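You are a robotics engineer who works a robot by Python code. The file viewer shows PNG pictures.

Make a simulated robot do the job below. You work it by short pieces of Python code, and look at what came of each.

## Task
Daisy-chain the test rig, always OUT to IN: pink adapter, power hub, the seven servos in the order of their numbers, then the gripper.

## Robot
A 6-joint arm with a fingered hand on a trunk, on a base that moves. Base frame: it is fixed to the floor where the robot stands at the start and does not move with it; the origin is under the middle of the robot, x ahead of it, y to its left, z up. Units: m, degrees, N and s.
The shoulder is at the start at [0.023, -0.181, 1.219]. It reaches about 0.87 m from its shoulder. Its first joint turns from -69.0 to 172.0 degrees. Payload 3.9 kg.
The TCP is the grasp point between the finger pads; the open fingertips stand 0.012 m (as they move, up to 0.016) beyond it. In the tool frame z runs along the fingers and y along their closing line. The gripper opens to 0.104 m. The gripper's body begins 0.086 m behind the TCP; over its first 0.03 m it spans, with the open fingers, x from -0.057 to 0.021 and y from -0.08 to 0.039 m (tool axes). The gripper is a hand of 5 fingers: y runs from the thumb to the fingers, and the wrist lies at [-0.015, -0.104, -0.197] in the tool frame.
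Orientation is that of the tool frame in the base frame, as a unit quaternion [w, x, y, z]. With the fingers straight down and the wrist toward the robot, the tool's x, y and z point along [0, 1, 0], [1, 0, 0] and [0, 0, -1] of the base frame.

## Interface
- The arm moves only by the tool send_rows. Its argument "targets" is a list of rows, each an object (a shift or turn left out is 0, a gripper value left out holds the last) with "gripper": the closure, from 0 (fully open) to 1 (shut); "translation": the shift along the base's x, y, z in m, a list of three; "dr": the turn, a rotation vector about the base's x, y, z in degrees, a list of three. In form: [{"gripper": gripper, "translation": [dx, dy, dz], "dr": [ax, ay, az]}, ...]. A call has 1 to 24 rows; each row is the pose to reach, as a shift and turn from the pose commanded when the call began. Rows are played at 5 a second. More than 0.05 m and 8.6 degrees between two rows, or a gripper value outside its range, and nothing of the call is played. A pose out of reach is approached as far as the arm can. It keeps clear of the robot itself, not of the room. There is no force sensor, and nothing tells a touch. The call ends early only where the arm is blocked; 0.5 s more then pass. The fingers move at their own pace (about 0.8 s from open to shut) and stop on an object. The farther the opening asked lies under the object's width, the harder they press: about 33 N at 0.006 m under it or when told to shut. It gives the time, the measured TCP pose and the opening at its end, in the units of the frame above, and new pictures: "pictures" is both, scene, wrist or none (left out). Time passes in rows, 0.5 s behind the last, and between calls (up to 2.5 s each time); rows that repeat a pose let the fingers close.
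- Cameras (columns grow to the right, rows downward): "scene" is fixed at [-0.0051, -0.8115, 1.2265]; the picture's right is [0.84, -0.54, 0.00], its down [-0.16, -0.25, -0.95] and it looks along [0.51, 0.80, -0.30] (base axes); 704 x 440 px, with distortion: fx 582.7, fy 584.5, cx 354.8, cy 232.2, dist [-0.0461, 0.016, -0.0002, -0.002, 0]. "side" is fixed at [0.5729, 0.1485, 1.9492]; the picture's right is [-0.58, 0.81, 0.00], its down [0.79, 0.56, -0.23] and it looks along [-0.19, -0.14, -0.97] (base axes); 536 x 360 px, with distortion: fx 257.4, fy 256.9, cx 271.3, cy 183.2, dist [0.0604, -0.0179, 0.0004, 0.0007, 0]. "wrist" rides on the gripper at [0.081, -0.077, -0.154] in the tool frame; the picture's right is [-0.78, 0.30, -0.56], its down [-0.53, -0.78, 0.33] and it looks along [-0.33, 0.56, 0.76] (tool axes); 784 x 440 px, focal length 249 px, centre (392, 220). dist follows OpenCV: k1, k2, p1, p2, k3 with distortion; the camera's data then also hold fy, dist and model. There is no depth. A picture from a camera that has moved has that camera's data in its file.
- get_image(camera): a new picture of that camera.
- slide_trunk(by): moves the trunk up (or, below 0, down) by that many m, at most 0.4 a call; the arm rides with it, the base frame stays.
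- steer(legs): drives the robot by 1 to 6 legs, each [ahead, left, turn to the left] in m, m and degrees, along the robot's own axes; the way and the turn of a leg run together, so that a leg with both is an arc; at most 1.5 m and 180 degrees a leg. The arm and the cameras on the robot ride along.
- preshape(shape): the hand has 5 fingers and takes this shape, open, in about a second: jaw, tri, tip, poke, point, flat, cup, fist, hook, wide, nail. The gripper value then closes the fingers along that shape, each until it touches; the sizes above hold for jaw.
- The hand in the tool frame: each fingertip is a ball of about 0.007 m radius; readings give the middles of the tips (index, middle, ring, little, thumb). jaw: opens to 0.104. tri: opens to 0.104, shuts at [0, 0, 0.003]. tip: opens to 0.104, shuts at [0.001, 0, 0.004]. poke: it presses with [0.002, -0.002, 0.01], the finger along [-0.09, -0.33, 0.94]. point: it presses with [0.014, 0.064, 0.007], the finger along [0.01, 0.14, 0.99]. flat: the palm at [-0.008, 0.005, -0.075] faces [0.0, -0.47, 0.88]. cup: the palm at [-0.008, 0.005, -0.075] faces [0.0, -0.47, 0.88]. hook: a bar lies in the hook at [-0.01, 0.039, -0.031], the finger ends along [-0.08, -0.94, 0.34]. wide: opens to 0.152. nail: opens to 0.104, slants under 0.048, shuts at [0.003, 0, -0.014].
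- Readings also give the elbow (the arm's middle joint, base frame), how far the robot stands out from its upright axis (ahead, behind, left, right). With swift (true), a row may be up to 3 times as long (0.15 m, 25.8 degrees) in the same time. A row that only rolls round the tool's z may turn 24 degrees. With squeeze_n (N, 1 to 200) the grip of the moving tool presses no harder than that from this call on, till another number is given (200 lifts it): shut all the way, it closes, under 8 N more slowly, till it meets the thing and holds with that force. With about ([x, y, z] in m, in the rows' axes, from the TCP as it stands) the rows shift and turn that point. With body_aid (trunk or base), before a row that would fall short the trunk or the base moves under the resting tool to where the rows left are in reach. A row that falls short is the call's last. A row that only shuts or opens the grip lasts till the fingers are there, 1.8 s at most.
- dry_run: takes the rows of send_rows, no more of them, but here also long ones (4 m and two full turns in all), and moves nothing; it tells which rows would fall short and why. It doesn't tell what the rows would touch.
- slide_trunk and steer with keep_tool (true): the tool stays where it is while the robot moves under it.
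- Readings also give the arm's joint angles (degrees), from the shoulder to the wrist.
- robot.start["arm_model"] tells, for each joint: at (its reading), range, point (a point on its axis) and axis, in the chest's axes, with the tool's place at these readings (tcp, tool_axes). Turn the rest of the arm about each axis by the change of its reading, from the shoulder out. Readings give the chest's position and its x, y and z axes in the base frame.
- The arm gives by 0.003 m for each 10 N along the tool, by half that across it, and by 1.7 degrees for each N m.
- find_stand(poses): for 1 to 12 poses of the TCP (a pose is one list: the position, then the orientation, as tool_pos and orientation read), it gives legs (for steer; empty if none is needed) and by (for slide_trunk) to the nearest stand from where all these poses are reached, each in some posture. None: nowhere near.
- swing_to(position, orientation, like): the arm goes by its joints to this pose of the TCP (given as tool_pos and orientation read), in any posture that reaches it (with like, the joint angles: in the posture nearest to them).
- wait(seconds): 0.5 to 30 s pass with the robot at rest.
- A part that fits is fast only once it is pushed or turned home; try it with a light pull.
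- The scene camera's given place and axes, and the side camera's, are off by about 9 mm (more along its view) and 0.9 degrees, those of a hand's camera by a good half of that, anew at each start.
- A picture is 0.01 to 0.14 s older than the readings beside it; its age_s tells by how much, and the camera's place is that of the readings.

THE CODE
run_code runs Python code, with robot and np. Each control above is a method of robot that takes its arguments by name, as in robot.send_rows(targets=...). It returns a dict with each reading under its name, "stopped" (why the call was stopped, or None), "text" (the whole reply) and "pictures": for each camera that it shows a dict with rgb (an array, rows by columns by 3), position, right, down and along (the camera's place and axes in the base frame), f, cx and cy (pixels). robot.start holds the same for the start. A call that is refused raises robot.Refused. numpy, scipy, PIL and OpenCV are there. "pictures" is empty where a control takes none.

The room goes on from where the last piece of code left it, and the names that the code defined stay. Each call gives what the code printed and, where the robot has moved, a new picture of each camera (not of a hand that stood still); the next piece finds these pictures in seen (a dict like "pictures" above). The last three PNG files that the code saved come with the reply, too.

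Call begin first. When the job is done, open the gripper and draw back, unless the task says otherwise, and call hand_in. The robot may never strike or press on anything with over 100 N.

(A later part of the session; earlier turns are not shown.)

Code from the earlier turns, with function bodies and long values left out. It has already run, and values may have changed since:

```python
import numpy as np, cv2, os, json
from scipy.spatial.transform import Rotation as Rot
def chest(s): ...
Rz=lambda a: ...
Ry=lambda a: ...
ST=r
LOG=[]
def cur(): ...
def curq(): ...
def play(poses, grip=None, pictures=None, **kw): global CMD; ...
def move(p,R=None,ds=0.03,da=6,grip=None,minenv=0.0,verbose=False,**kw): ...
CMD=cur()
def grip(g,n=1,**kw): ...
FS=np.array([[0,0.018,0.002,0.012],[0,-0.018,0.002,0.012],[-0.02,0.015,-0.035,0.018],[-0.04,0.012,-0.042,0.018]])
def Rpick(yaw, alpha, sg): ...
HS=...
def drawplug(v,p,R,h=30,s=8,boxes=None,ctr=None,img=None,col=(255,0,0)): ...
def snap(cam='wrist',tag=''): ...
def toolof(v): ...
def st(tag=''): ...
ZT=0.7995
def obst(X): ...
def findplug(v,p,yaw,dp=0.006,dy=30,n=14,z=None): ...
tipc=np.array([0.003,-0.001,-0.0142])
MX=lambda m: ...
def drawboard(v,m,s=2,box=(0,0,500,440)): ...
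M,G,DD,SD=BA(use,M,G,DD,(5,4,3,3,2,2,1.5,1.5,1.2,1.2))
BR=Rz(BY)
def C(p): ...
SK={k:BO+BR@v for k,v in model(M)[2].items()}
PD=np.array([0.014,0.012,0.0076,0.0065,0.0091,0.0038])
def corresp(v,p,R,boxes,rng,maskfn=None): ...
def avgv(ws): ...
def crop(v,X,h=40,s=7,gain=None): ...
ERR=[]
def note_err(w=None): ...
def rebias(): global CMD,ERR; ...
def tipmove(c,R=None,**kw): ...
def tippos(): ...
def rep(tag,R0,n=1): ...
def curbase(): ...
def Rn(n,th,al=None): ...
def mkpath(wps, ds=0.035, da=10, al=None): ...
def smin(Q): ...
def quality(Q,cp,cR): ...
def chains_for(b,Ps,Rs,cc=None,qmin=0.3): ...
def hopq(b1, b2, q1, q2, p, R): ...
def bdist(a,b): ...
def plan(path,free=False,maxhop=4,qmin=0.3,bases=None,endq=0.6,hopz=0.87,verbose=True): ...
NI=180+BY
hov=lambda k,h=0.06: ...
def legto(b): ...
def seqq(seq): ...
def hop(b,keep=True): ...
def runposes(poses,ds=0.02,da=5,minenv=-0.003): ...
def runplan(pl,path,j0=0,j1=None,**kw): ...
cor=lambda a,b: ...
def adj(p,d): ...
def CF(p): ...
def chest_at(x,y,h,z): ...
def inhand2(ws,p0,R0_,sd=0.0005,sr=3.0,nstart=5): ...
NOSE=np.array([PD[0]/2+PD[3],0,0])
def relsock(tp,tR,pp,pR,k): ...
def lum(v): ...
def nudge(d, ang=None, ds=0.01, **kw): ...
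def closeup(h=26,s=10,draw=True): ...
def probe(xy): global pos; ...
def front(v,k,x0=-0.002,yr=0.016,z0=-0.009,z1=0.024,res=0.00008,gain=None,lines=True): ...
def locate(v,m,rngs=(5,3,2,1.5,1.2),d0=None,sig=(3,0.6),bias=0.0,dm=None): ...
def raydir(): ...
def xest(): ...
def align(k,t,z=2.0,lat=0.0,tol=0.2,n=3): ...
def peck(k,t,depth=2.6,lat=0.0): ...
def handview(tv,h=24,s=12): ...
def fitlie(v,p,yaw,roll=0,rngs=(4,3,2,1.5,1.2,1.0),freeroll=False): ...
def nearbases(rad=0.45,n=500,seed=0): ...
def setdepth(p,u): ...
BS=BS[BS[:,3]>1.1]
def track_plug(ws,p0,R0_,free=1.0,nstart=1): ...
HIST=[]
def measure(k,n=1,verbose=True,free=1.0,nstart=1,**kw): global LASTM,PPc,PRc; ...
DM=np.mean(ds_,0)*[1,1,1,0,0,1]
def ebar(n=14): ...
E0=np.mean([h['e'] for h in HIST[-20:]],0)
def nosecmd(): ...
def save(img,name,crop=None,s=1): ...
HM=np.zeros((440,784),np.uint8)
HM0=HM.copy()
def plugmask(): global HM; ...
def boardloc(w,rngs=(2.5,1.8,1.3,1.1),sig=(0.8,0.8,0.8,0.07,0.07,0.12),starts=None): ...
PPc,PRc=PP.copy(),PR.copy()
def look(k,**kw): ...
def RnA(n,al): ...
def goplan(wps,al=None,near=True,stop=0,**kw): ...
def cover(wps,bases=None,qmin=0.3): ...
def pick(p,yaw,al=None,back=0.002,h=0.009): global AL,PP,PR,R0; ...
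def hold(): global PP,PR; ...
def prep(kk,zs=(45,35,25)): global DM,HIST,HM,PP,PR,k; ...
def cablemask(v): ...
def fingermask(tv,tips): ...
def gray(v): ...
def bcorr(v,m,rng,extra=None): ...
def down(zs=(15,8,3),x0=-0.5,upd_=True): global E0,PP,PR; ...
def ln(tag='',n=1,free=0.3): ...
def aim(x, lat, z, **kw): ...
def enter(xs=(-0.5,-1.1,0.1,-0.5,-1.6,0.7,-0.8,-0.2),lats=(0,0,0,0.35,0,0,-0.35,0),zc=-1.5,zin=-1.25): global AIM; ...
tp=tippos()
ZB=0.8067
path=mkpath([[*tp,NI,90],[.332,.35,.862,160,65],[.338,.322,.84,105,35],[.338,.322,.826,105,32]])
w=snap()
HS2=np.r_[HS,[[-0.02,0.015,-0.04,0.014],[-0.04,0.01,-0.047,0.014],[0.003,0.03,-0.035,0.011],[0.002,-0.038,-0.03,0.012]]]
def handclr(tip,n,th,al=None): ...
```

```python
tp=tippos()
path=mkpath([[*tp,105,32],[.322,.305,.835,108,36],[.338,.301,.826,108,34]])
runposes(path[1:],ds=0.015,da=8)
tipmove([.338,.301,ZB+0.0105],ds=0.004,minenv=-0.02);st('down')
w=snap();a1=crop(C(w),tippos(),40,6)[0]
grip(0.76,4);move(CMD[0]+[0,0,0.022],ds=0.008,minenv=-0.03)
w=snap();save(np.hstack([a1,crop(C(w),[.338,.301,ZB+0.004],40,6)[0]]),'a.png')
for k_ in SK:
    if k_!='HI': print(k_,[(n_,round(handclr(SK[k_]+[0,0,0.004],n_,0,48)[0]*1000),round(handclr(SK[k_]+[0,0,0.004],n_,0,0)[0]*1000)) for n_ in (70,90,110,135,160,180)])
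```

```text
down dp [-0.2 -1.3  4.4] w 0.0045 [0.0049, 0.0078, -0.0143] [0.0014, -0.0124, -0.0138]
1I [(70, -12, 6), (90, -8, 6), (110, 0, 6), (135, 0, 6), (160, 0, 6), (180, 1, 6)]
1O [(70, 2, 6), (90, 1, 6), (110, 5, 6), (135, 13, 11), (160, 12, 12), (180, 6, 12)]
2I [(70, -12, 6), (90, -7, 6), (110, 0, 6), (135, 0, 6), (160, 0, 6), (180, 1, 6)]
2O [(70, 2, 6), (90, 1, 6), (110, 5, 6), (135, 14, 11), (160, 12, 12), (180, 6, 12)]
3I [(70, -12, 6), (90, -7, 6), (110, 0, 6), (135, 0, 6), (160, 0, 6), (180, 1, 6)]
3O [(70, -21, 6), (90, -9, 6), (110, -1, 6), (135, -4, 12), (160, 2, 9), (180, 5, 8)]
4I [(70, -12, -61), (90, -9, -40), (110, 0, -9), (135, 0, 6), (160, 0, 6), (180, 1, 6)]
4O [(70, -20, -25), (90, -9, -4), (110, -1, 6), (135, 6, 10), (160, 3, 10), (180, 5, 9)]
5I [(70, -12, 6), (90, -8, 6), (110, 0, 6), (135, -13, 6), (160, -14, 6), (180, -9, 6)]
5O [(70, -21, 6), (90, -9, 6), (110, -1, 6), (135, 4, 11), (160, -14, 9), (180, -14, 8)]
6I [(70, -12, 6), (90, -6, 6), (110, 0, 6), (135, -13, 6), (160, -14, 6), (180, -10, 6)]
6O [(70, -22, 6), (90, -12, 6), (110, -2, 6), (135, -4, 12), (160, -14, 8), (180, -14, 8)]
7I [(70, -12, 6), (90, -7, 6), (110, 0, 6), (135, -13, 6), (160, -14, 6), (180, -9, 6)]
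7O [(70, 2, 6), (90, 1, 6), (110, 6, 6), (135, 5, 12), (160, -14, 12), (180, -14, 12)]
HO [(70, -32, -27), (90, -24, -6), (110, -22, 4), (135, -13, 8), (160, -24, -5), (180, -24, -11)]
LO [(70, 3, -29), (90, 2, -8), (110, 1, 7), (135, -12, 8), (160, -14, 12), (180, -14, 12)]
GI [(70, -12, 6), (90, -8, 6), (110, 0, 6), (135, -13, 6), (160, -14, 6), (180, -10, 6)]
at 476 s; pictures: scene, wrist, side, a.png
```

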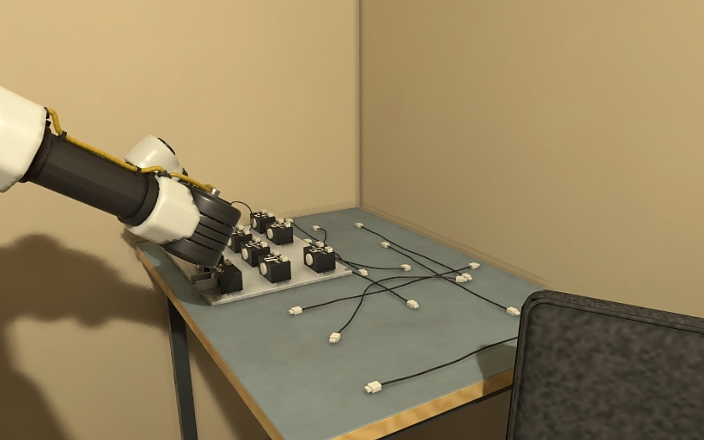

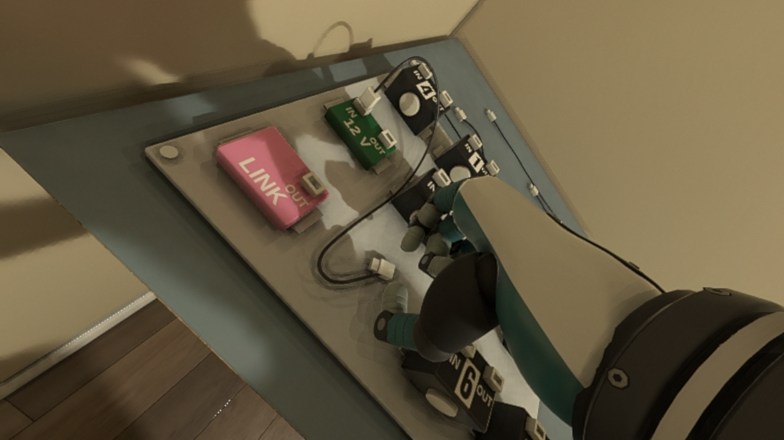

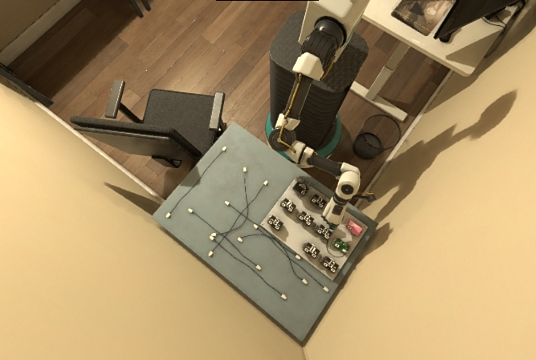

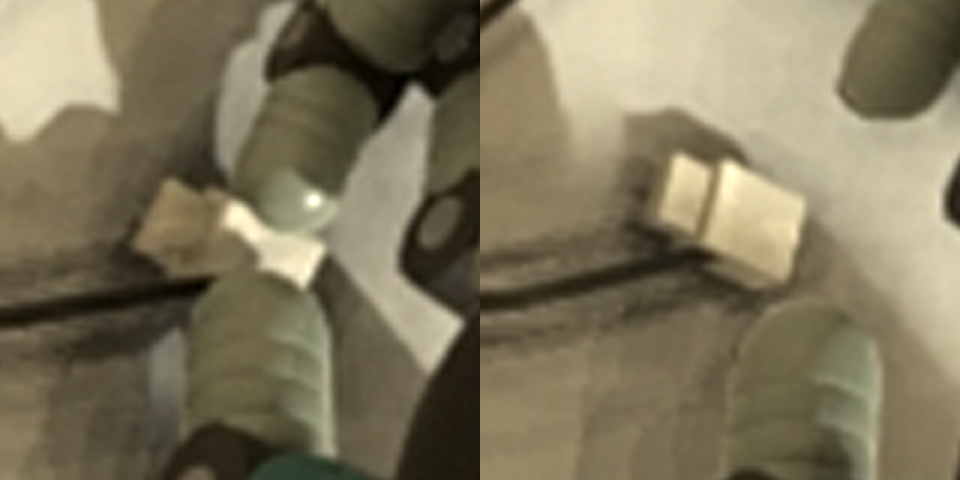

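```python
w=snap();p,yaw,s_=findplug(C(w),[.336,.304,0],112,z=ZB+PD[2]/2);print(p,yaw,s_)
ZT0=0.7995
def approach2(p,yaw,al,zs=None,flip=0,h=0.008,back=0.002,hs=(0.026,0.016)):
    global ERR
    zs=ZT if zs is None else zs;ERR=[];est=[]
    go=lambda hh,ds,me:tipmove(np.r_[p[:2],zs+hh]-Rz(yaw)[:,0]*back,Rpick(yaw+flip,al,1),ds=ds,minenv=me)
    for i,hh in enumerate(hs):
        go(hh,0.012,-0.006);w=snap();note_err(w)
        p2,y2,s2=findplug(C(w),p,yaw,0.003 if i==0 else 0.001,8 if i==0 else 3,5,z=zs+PD[2]/2)
        est.append((p2,toolof(w)[0]-CMD[0],y2,s2));p=p2;yaw=y2
    e=np.mean(ERR,0);ps=[]
    for p2,d,y2,s2 in est:
        cdir=p2-w['position'];cdir/=cdir[2];q=p2-d+e;ps.append(q-cdir*(q[2]-p2[2]))
    ps=np.array(ps);rebias();wt=np.arange(1,len(hs)+1);p=np.average(ps,0,wt);yaw=np.average([x[2] for x in est],weights=wt)
    print('plug',np.round(p,4),round(yaw,1),'spread',np.round(ps.std(0)*1000,2),'scores',[round(x[3]) for x in est],'bias',np.round(e*1000,1))
    if min(x[3] for x in est)<18 or ps.std(0).max()>0.0015: raise RuntimeError('unsure of plug')
    go(h,0.004,-0.014);st('down');return p,yaw
def pinch(sq=9):
    grip(0.85,3,squeeze_n=5);move(CMD[0]+[0,0,-0.001],ds=0.0015,minenv=-0.03);grip(1.0,4,squeeze_n=sq);st('shut')
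    move(CMD[0]+[0,0,0.013],ds=0.0045,minenv=-0.03)
p,yaw=approach2(p,yaw,0,ZB,back=0.0025);pinch()
R0=Rpick(0,0,1).T
im,pp,pR=rep('held',R0,3);save(im,'a.png')
```

```text
[0.3415 0.3006 0.8105] 114.10103470607191 58.57428292536625
plug [0.3423 0.2994 0.8105] 114.3 spread [0.63 0.21 0.  ] scores [62, 62] bias [-1.6  0.6  0.8]
down dp [-1.4  0.6  3.2] w 0.0236 [0.0029, 0.0186, -0.0133] [0.002, -0.0207, -0.0141]
shut dp [1.2 0.4 1.2] w 0.0083 [0.0039, 0.0104, -0.0143] [0.0036, -0.0115, -0.0168]
held dp [-1.2 -0.9  0.5] w 0.0088 [0.0043, 0.0105, -0.0138] [0.0036, -0.0115, -0.0168]
   fit 43.8 p [  5.16   0.27 -10.48] mid [-0.9  0.9  4.9] rpy [ 0.5 -3.   2.9] px [395.77 264.53]
at 483 s; pictures: scene, wrist, side, a.png
```

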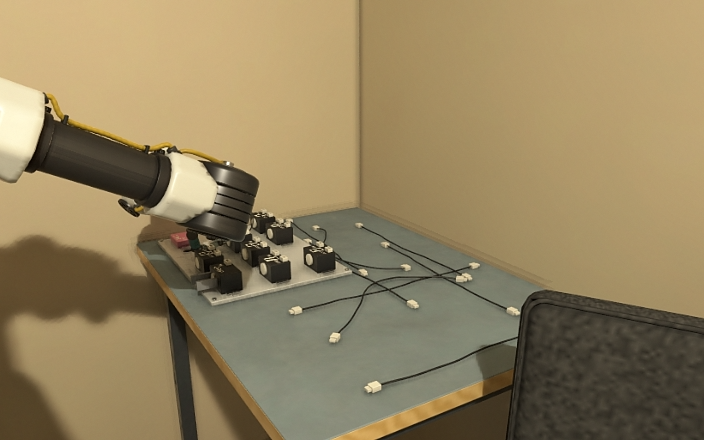

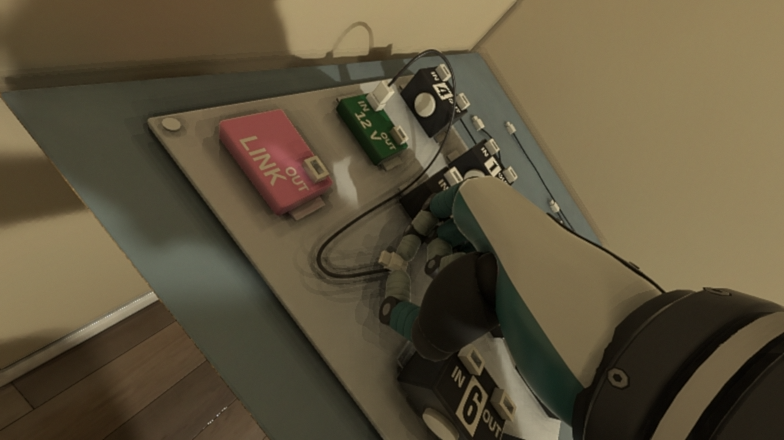

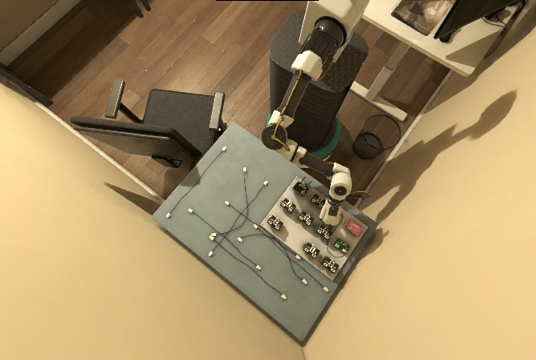

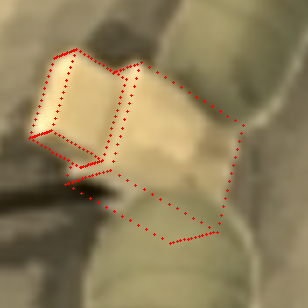

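```python
tp=tippos();A=SK['LO']
def ownq(path):
    own=chains_for(curbase(),np.array([a for a,b in path]),np.array([b for a,b in path]),chest(ST),qmin=0.02)
    return len(path),[(int(c['j0']),int(c['j1']),np.round(c['u'],1)) for c in own if c['j0']==0 and np.abs(c['Q'][0]-curq()).max()<15]
path=mkpath([[*tp,114,0],[*tp[:2],.855,114,0],[*A[:2],.86,114,0],[*A[:2],A[2]+0.006,114,0],[*A[:2],A[2]+0.004,105,-45],[*A[:2],.875,105,-30]],al=0)
print(ownq(path))
pl=plan(path,bases=np.r_[BS[::3],nearbases(n=300)],qmin=0.45,hopz=0.84)
```

```text
(13, [(0, 12, array([0.7, 0.2, 1. , 1.3, 1.3, 1.3, 1.3, 1.3, 1.3, 1.3, 0.8, 1.1, 1. ]))])
cover [481 496 504 479 458 421 474 474 438 400 290 434 461]
base [-0.24 -0.14 93.5   1.17] poses 0 12 u 0.21 [ -4.  64.  97.  26. -77.  83.] [  2.  61.  94.  22. -61. 104.]
at 483 s; pictures: none, as the robot has not moved
```

```python
def handloc(n=1,**kw):
    global DM,HIST,HM
    HIST=[];DM=np.zeros(6);HM=HM0.copy();w=avgv([snap() for i in range(n)])
    tp_,tR_,v2,d,info=boardloc(w,rngs=(5,4,3,2,1.5,1.2),sig=(2,2,1.2,.1,.1,.4));print('loc e',np.round((tp_-CMD[0])*1000,1),'d',np.round(d,1),info)
    return tp_,tR_,v2
PP=pp.copy();PR=R0.copy()
path=mkpath([[*tp,114,0],[*tp[:2],.855,114,0],[*A[:2],.857,114,0]],al=0);runposes(path[1:],ds=0.02)
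tp_,tR_,v2=handloc();e=tp_-CMD[0]
move(A+[0,0,0.0038+0.005]-CMD[1]@PP-e,ds=0.01,minenv=-0.01)
tp_,tR_,v2=handloc();print(np.round((tp_+tR_@PP-A)*1000,1));st()
save(drawplug(v2,tp_+tR_@PP,tR_@PR,h=40,s=8),'a.png');save(drawboard(v2,M,2,(200,20,560,440)),'b.png')
```

```text
loc e [ 0.4 -1.3 -1.4] d [ 0.5 -1.6 -0.5  0.  -0.  -0.1] (29, 38, array([0.36, 0.34, 0.42, 0.1 , 0.1 , 0.13]))
loc e [ 0.6 -1.3 -2. ] d [-0.6 -1.8 -0.5 -0.   0.  -0.1] (26, 34, array([0.56, 0.42, 0.42, 0.1 , 0.12, 0.16]))
[0.2 0.1 8.2]
 dp [ 1.8 -0.4 -1. ] w 0.0083 [0.002, 0.0112, -0.0131] [0.0036, -0.0115, -0.0168]
at 486 s; pictures: scene, wrist, side, a.png, b.png
```

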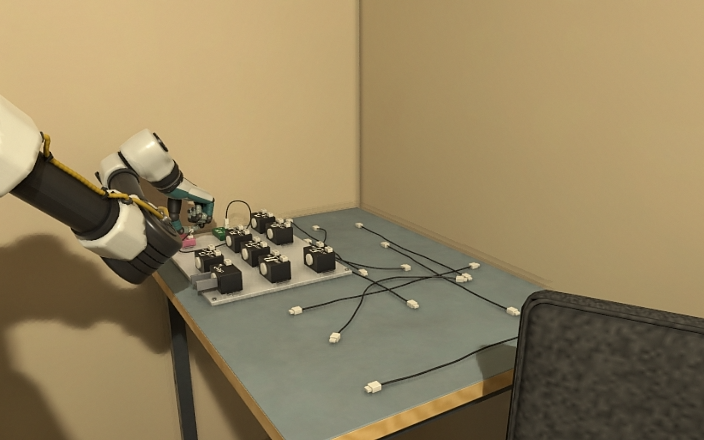

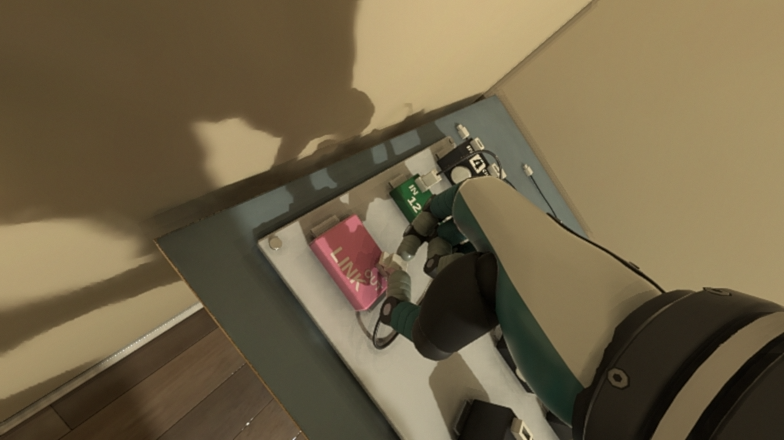

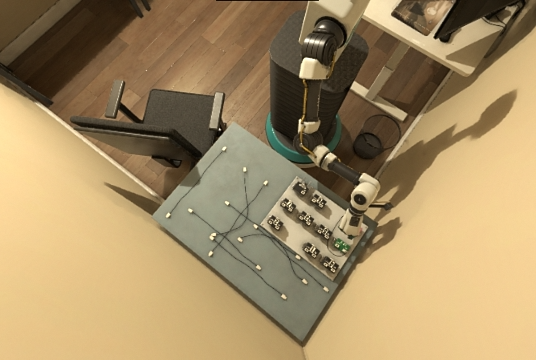

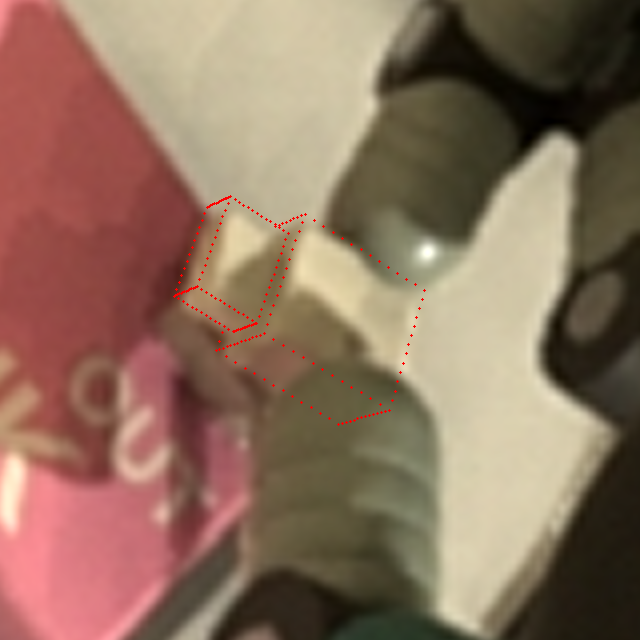

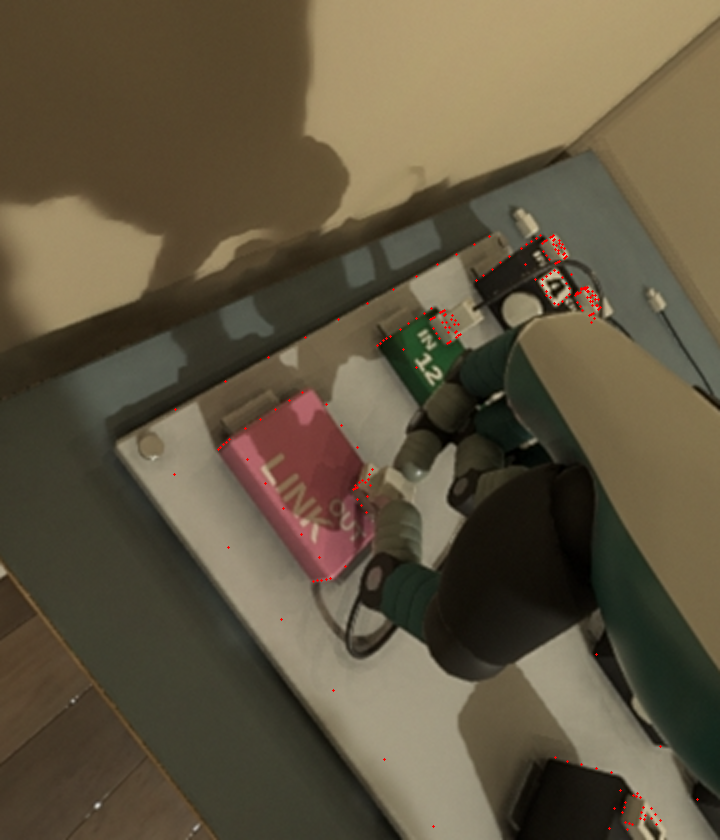

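```python
TM=np.array([0.0033,0,-0.015])
e=tp_-CMD[0]
move(CMD[0]+[0,0,-0.0048],ds=0.0025,minenv=-0.02);st('rest')
grip(1.0,3,squeeze_n=2);st('eased')
c0=CMD[0]+CMD[1]@TM;ims=[crop(C(snap()),cur()[0]+cur()[1]@TM,26,6)[0]]
def at(c,n,al): R=Rpick(n,al,1);return (np.array(c)-R@TM,R)
for a0,a1,z0,z1 in ((0,8,0,-2.5),(8,24,-2.5,-3.8)):
    play([at(c0+[0,0,(z0+(z1-z0)*s)/1000],114-9*(a0+(a1-a0)*s)/45,a0+(a1-a0)*s) for s in np.linspace(0,1,5)[1:]]);st(str(a1))
    tp_,tR_,v2=handloc();print('tip mid over rim',np.round((tp_+tR_@TM-A)*1000,1))
    ims.append(drawplug(v2,A+[0,0,0.0038],Rz(114-9*a1/45),h=26,s=6,ctr=tp_+tR_@TM))
save(np.hstack(ims),'a.png')
```

```text
rest dp [ 1.5 -0.7 -0.7] w 0.0083 [0.002, 0.0112, -0.0131] [0.0036, -0.0115, -0.0168]
eased dp [ 1.5 -0.5 -0.3] w 0.0082 [0.002, 0.0112, -0.0131] [0.0015, -0.0123, -0.0153]
8 dp [ 0.1 -0.8 -0.9] w 0.0087 [0.0035, 0.011, -0.0134] [0.0013, -0.0127, -0.0156]
loc e [ 0.9 -1.6 -0.5] d [ 0.  -1.5  0.5 -0.   0.   0. ] (34, 44, array([0.53, 0.41, 0.4 , 0.11, 0.12, 0.16]))
tip mid over rim [ 1.  -2.1  7. ]
24 dp [ 1.3 -1.8  0. ] w 0.0087 [0.0035, 0.011, -0.0134] [0.0013, -0.0127, -0.0156]
loc e [ 0.  -1.5 -0.6] d [-0.  -1.3 -0.1  0.   0.   0. ] (47, 60, array([0.67, 0.51, 0.45, 0.08, 0.1 , 0.17]))
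tip mid over rim [ 0.1 -1.9  5.5]
at 490 s; pictures: scene, wrist, side, a.png
```

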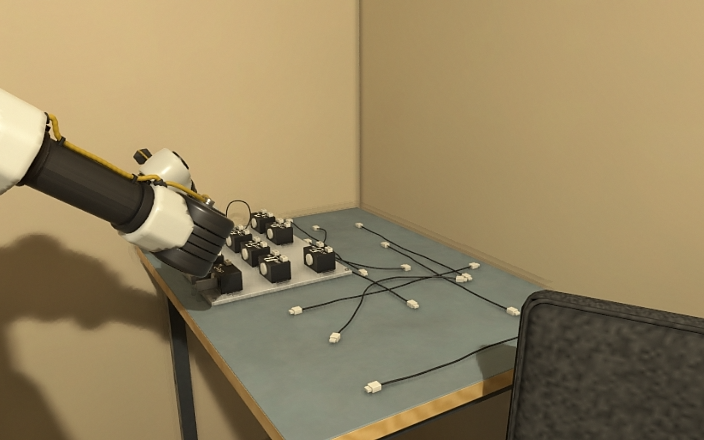

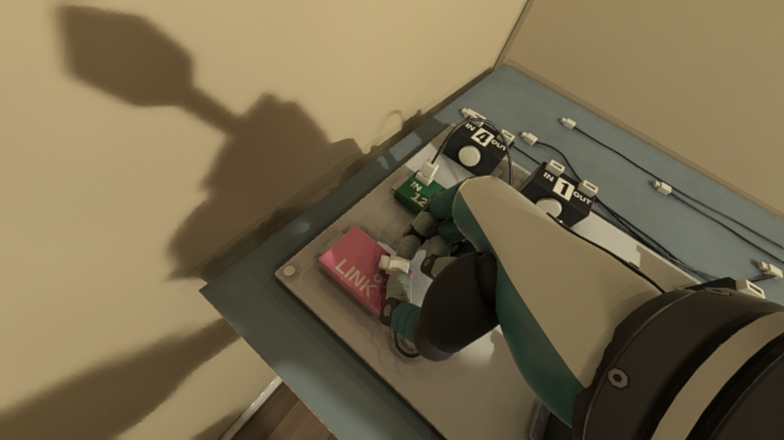

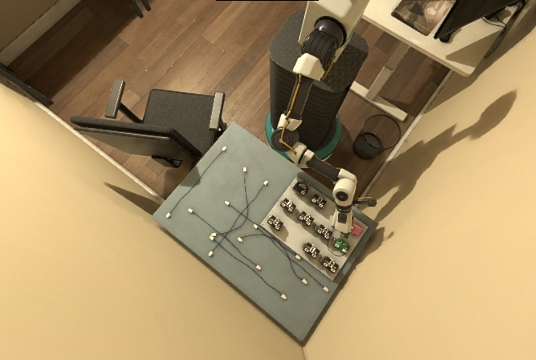

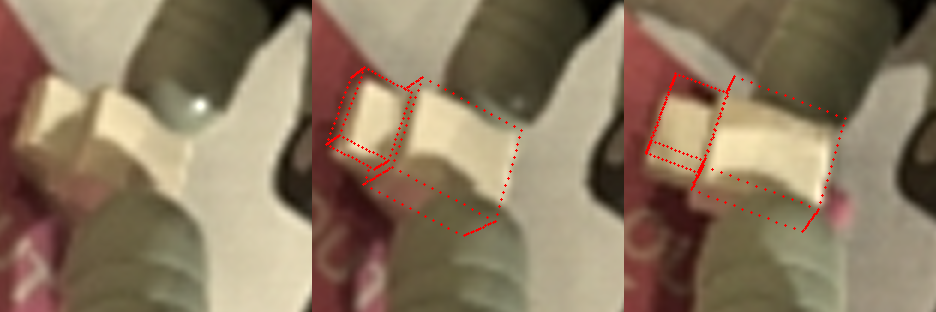

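```python
for a0,a1,z0,z1 in ((24,44,-3.8,-5.0),):
    play([at(c0+[0,0,(z0+(z1-z0)*s)/1000],114-9*(a0+(a1-a0)*s)/45,a0+(a1-a0)*s) for s in np.linspace(0,1,6)[1:]]);st(str(a1))
ims=[]
for sq in (2,14):
    grip(1.0,3,squeeze_n=sq);st('sq')
    tp_,tR_,v2=handloc(2);print('tip mid over rim',np.round((tp_+tR_@TM-A)*1000,1))
    p,yaw,s_=findplug(v2,A,108,0.002,10,8,z=A[2]+0.0038);print(np.round((p-A)*1000,1),yaw,s_)
    ims.append(drawplug(v2,p,Rz(yaw),h=26,s=9,ctr=tp_+tR_@TM))
save(np.hstack(ims),'a.png')
```

```text
44 dp [ 0.4 -1.8  1.5] w 0.0086 [0.0035, 0.0101, -0.0142] [0.0021, -0.0121, -0.0157]
sq dp [ 0.4 -1.8  1.5] w 0.0086 [0.0035, 0.0101, -0.0142] [0.0021, -0.0121, -0.0157]
loc e [ 0.1 -1.1  0.5] d [-0.6 -0.5 -0.  -0.   0.3  0.1] (81, 104, array([0.22, 0.26, 0.43, 0.1 , 0.13, 0.1 ]))
tip mid over rim [ 0.3 -1.6  5.4]
[-0.6  0.4  3.8] 118.01706364441111 24.899246747880813
sq dp [ 0.4 -1.6  1.7] w 0.0069 [0.0039, 0.0094, -0.0135] [0.0036, -0.0115, -0.0146]
loc e [ 0.1 -0.9  0.6] d [-0.6 -0.5 -0.1 -0.1  0.3  0.2] (81, 104, array([0.23, 0.24, 0.45, 0.1 , 0.13, 0.09]))
tip mid over rim [ 0.2 -1.4  5.5]
[0.3 1.4 3.8] 117.74071314289527 21.251294697574565
at 494 s; pictures: scene, wrist, side, a.png
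```

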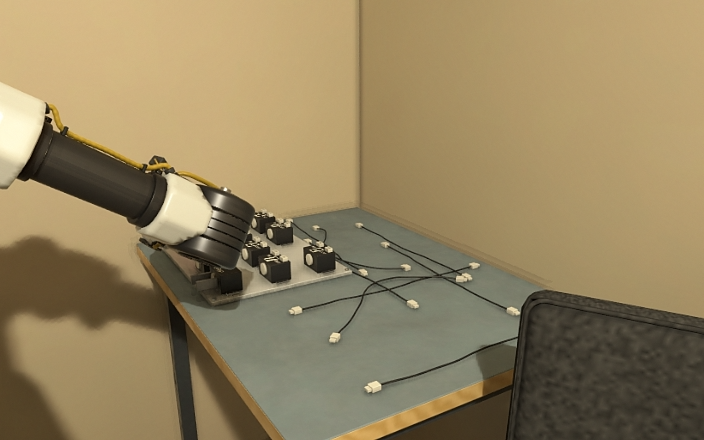

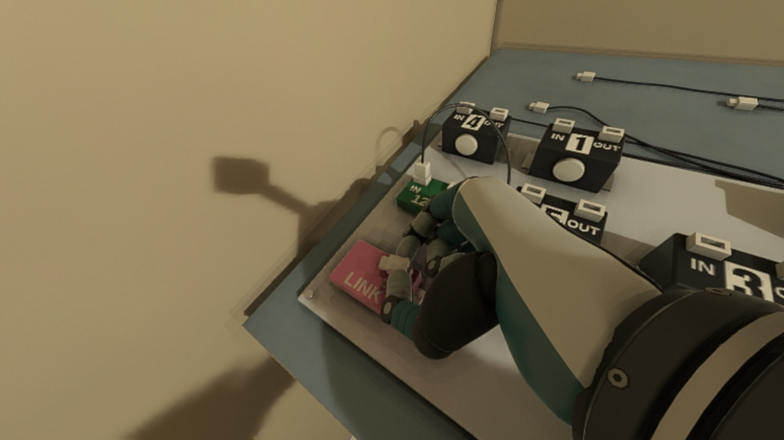

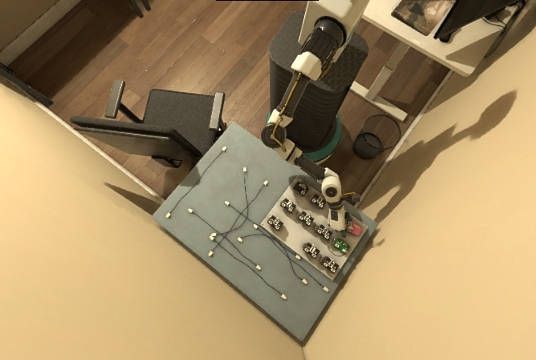

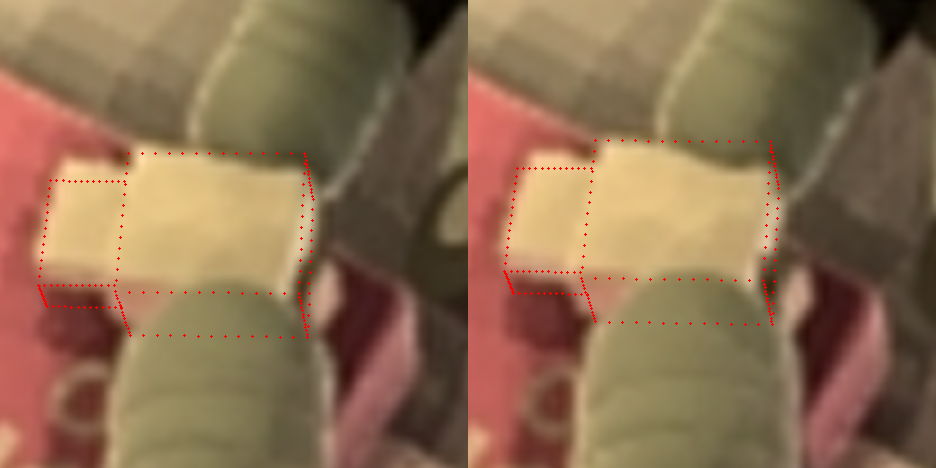

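```python
AL=44;R0=Rpick(0,AL,1).T
UP=float((tR_.T@(A+[0,0,0.0038]-tp_))@R0[:,2]);print('up',UP, 'hand tilt err',np.round(Rot.from_matrix(tR_@CMD[1].T).as_rotvec(degrees=True),2))
move(CMD[0]+[0,0,0.02],ds=0.005,minenv=-0.03);st()
def hold(up):
    global PP,PR
    im,pp,pR=rep('held',R0,3)
    PP=setdepth(pp,up);PR=R0@Rot.from_rotvec([0,0,Rot.from_matrix(R0.T@pR).as_rotvec(degrees=True)[2]],degrees=True).as_matrix()
    PP,PR,s_,x,tv=track_plug(LOG[-3:],PP,PR,2,4)
    print('PP',np.round(PP*1000,2),'rpy',np.round(Rot.from_matrix(R0.T@PR).as_rotvec(degrees=True),1),'score',round(s_))
    return np.hstack([cv2.resize(im,(468,468)),drawplug(tv,PP,PR,h=26,s=9)])
save(hold(UP),'a.png')
```

```text
up 0.01136481814836152 hand tilt err [-0.13  0.43  0.08]
 dp [ 0.1 -2.  -1.3] w 0.0067 [0.0039, 0.0094, -0.0135] [0.003, -0.0123, -0.0148]
held dp [ 0.1 -2.  -1.3] w 0.0067 [0.0039, 0.0094, -0.0135] [0.003, -0.0123, -0.0148]
   fit 20.9 p [  2.86  -0.38 -10.55] mid [-1.4  0.2  3.5] rpy [-16.5 -10.7   2.8] px [398.05 266.85]
PP [  3.92  -0.59 -12.01] rpy [-0.  -0.8  3.2] score 31
at 495 s; pictures: scene, wrist, side, a.png
```

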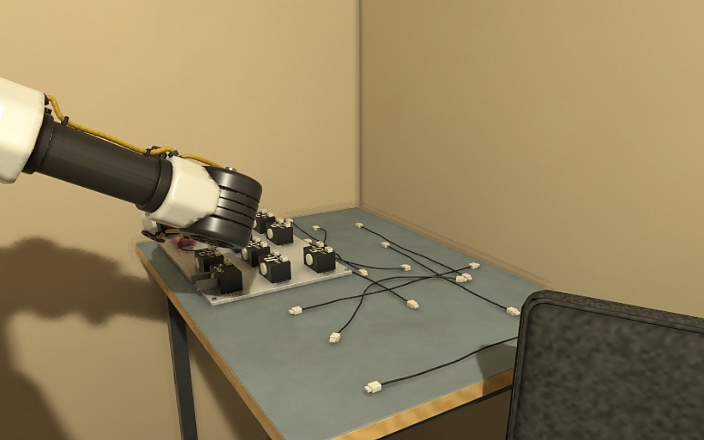

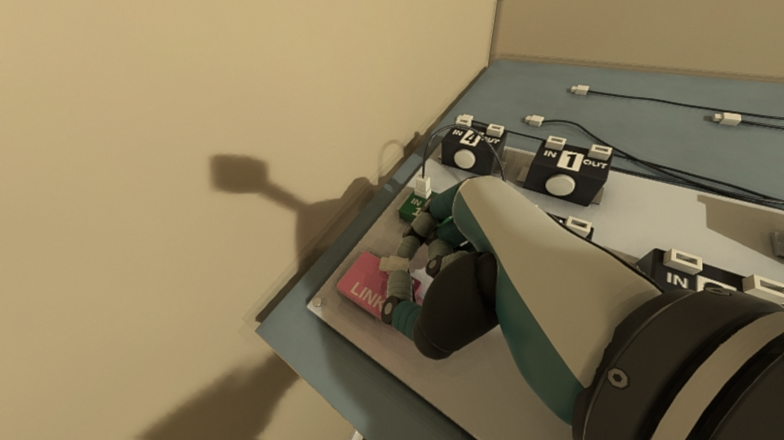

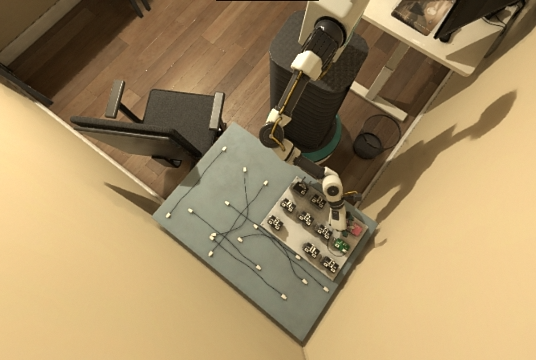

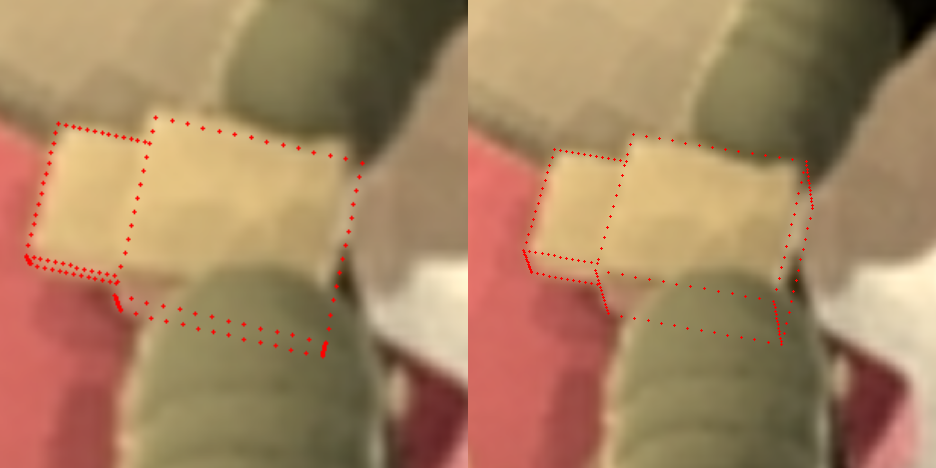

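```python
tp=tippos();k='LO'
path=mkpath([[*tp,105,0],[.33,.375,.885,115,15],[.325,.38,.90,NI,90],[*hov(k,0.05),NI,90],[*hov(k,-0.006),NI,90]])
print(ownq(path))
pl=plan(path,bases=np.r_[BS[::3],nearbases(n=200)],qmin=0.4,hopz=0.85,endq=0.8)
tips=np.array([p_+R_@tipc for p_,R_ in path]);j2=int(np.argmin(np.linalg.norm(tips-hov(k,0.05),axis=1)))
runplan(pl,path,0,j2,ds=0.02,da=7);st('hover')
def prep(kk,zs=(35,22)):
    global k,HIST,DM,HM,PP,PR
    k=kk;HIST=[];DM=np.zeros(6);HM=HM0.copy()
    r,a=measure(k,2,free=0.5,nstart=2,rngs=(5,4,3,2,1.5,1.2),sig=(3,3,2,.07,.07,.4));DM=LASTM['d'].copy();ds=[];plugmask();PS=[(PPc,PRc)]
    for z in zs:
        nudge(np.array([0,0,z])-r,-a);r,a=measure(k,2,free=1,nstart=2,rngs=(3,2,1.5,1.2),sig=(2,2,1.5,.07,.07,.3));ds.append(LASTM['d'].copy());DM=np.mean(ds,0);PS.append((PPc,PRc))
    PP=np.median([p for p,R in PS],0);PR=PR@Rot.from_rotvec(np.median([Rot.from_matrix(PR.T@R).as_rotvec() for p,R in PS],0)).as_matrix()
    plugmask()
    return r,a
r,a=prep('LO')
save(np.hstack([closeup(36,7),closeup(36,7,draw=False)]),'a.png')
```

```text
(16, [(0, 15, array([1. , 0.6, 0.2, 0.6, 0.8, 1. , 1.1, 1.2, 1.3, 1.3, 1.3, 1.3, 1.3, 1.3, 1.3, 1.3]))])
cover [301 360 368 403 421 420 391 360 350 337 320 317 307 304 286 263]
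hop 1 189 158 reach 15 of 15
base [-0.24 -0.14 93.5   1.17] poses 0 1 u 0.61 [ -9.  62.  92.  11. -41. 125.] [-11.  70.  95.  23. -44. 116.]
base [-0.24 -0.15 91.09  1.17] poses 1 15 u 1.17 [  5.  56.  93.  22. -52.  98.] [ 20.  35.  84.  -6. -60.  -9.]
hover dp [ 1.  -0.7  0.3] w 0.0067 [0.0028, 0.0103, -0.0135] [0.003, -0.0123, -0.0148]
rel [-3.3  -2.09 49.01] lat -0.51 ang [-3.1  0.8  0.2] | e [ 0.95 -1.67 -1.61] d [ 0.5 -1.5 -0.6] 47 0.76 | plug 30 [-0.19  0.06 -0.18] 0.1 w 0.0067
rel [-0.36 -1.29 34.28] lat -1.11 ang [ 0.1 -0.5  0.2] | e [ 0.49 -3.11 -2.28] d [ 0.8 -1.3  0.6] 29 0.71 | plug 28 [-0.18  0.17 -0.17] -0.4 w 0.0067
rel [-0.1   1.26 22.5 ] lat 1.31 ang [ 0.3  0.6 -0.3] | e [ 0.5  -1.91 -1.68] d [-0.9 -1.3  0.5] 31 0.74 | plug 22 [-0.04  0.12 -0.04] -0.5 w 0.0067
at 502 s; pictures: scene, wrist, side, a.png
```

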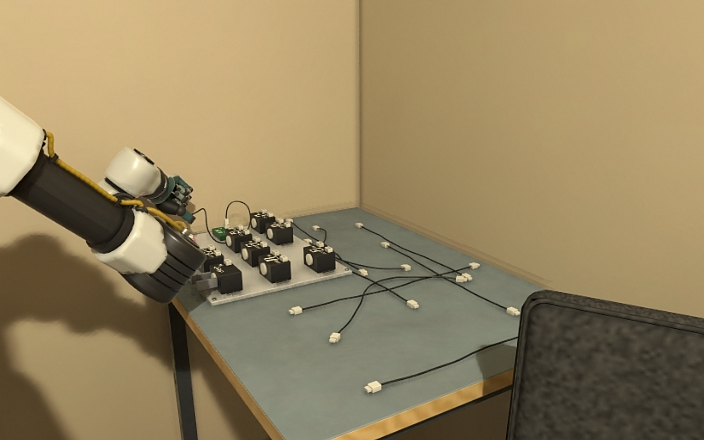

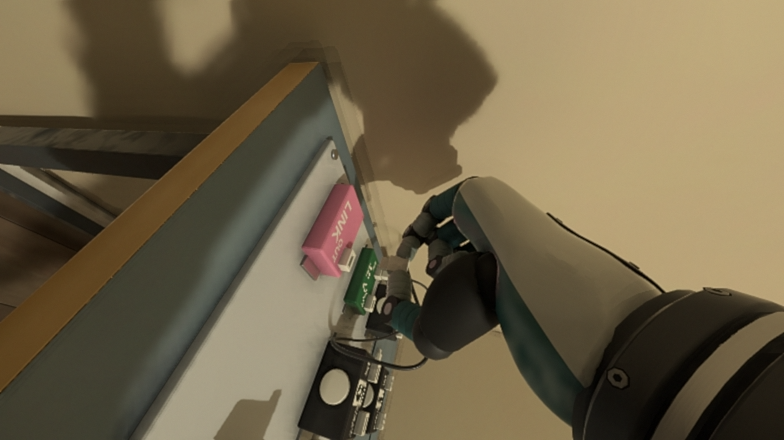

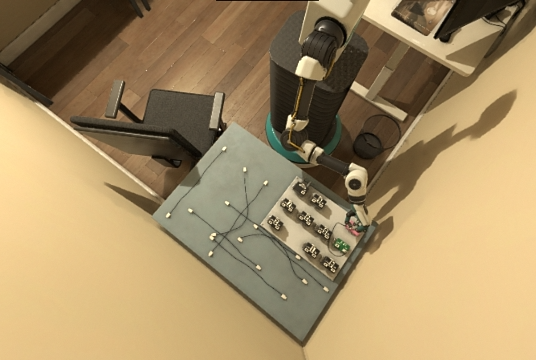

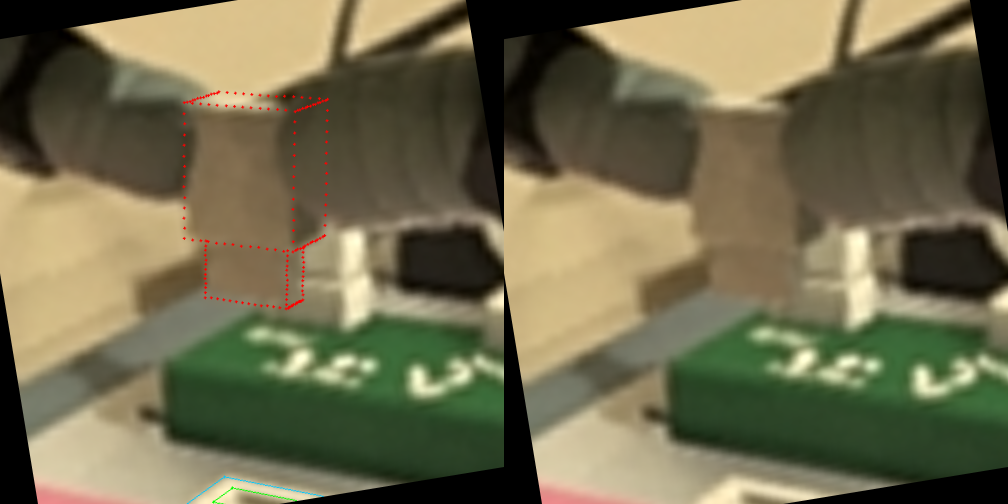

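```python
RG=BR@Rz(180)@Ry(90)
def nosepose(x,y,z,tilt=(0,0)):
    # commanded pose that puts the nose tip at x,y,z (mm from the socket top) with the plug tilted about board x, y
    R=Rot.from_rotvec(BR@np.array([tilt[0],tilt[1],0.]),degrees=True).as_matrix()@RC
    return (SK[k]+BR@(np.array([x,y,z])-E0)/1000-R@(PP+PR@NOSE),R)
def setRC():
    global RC,E0
    E0=np.mean([h['e'] for h in HIST[-4:]],0);RC=RG@PR.T
def go(x,y,z,tilt=(0,0),ds=0.01):
    p,R=nosepose(x,y,z,tilt);move(p,R,ds=ds,da=4,minenv=-0.02)
def ln(tag='',n=1,free=0.3):
    measure(k,n,False,free=free);m=LASTM;p,R=CMD;nc=(p+R@(PP+PR@NOSE)-SK[k])@BR*1000+E0;lag=m['e']-E0
    print(tag,'aim',np.round(nc,1),'at',np.round(m['r'],2),'lat %.2f'%m['lat'],'lag',np.round(lag,1),'plug',np.round(m['x'][:3],1),'w',ST['grip_width']);return m['r'][2],lag[2]
TI=(4,8)
setRC();go(-1.5,1,12,TI);ln('12');setRC();go(-1.5,1,6,TI);ln('6');setRC();go(-1.5,1,2.5,TI);ln('2.5');setRC()
a1=closeup(26,9)
play([nosepose(-1.5,1,z,TI) for z in (1.2,0.2,-0.8)]);ln('touch');a2=closeup(26,9)
play([nosepose(-1.5+2.7*s,1-2*s,-0.8-1.2*s,TI) for s in np.linspace(0,1,9)[1:]]);ln('swept');a3=closeup(26,9)
save(np.hstack([a1,a2,a3]),'a.png')
```

```text
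12 aim [-1.5  1.  12. ] at [-2.66  0.97 13.29] lat 2.37 lag [-1.1 -0.1  1.5] plug [0.2 0.  0.2] w 0.0067
6 aim [-1.5  1.   6. ] at [-1.83  1.2   6.18] lat 2.16 lag [-0.3  0.2  0.3] plug [ 0.1 -0.1  0.1] w 0.0067
2.5 aim [-1.5  1.   2.5] at [-1.79  0.59  2.45] lat 1.54 lag [-0.2 -0.3  0.2] plug [ 0.2 -0.2  0.2] w 0.0067
touch aim [-1.5  1.  -0.8] at [-1.25  1.3  -0.31] lat 1.96 lag [0.4 0.4 0.8] plug [ 0.3 -0.2  0.2] w 0.0067
swept aim [ 1.2 -1.  -2. ] at [ 0.61 -0.34 -1.58] lat -0.67 lag [-0.5  0.2  0.6] plug [0.3 0.3 0.2] w 0.0067
at 508 s; pictures: scene, wrist, side, a.png
```

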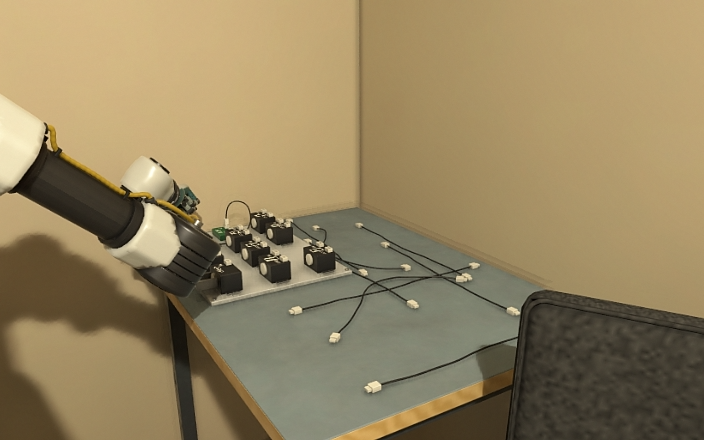

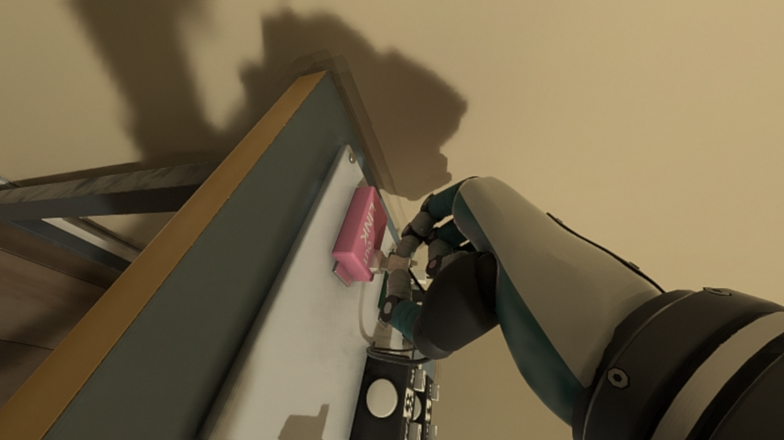

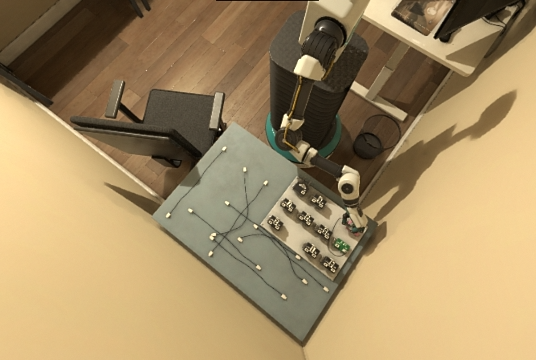

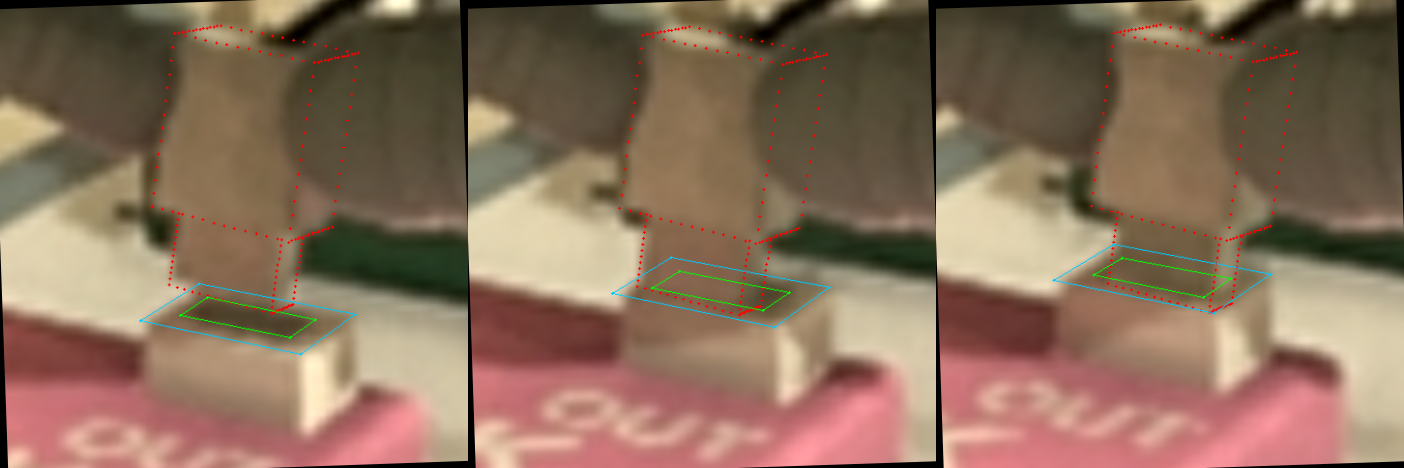

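```python
play([nosepose(1.2-1.0*s,-1+0.8*s,-2-1.0*s,np.array(TI)*(1-s)) for s in np.linspace(0,1,7)[1:]]);ln('straight',free=1.5);a1=closeup(26,9)
grip(1.0,3,squeeze_n=20)
for L in (2,4):
    go(0.2+0.1*L,-0.2-0.1*L,-2-L,ds=0.001);ln('push',free=1.5)
a2=closeup(26,9);save(np.hstack([a1,a2,closeup(26,9,False)]),'a.png')
```

```text
straight aim [ 0.2 -0.2 -3. ] at [ 0.16 -0.37 -1.86] lat -0.45 lag [ 0.3 -0.6  0.7] plug [-0.2  0.2 -0.2] w 0.0058
push aim [ 0.4 -0.4 -4. ] at [ 2.28  0.6  -1.76] lat -0.52 lag [2.  0.8 1.9] plug [-0.2  0.2 -0.2] w 0.006
push aim [ 0.6 -0.6 -6. ] at [ 0.34  0.01 -1.72] lat -0.16 lag [-0.2  0.1  3.7] plug [-0.4  0.3 -0.4] w 0.0061
at 512 s; pictures: scene, wrist, side, a.png
```

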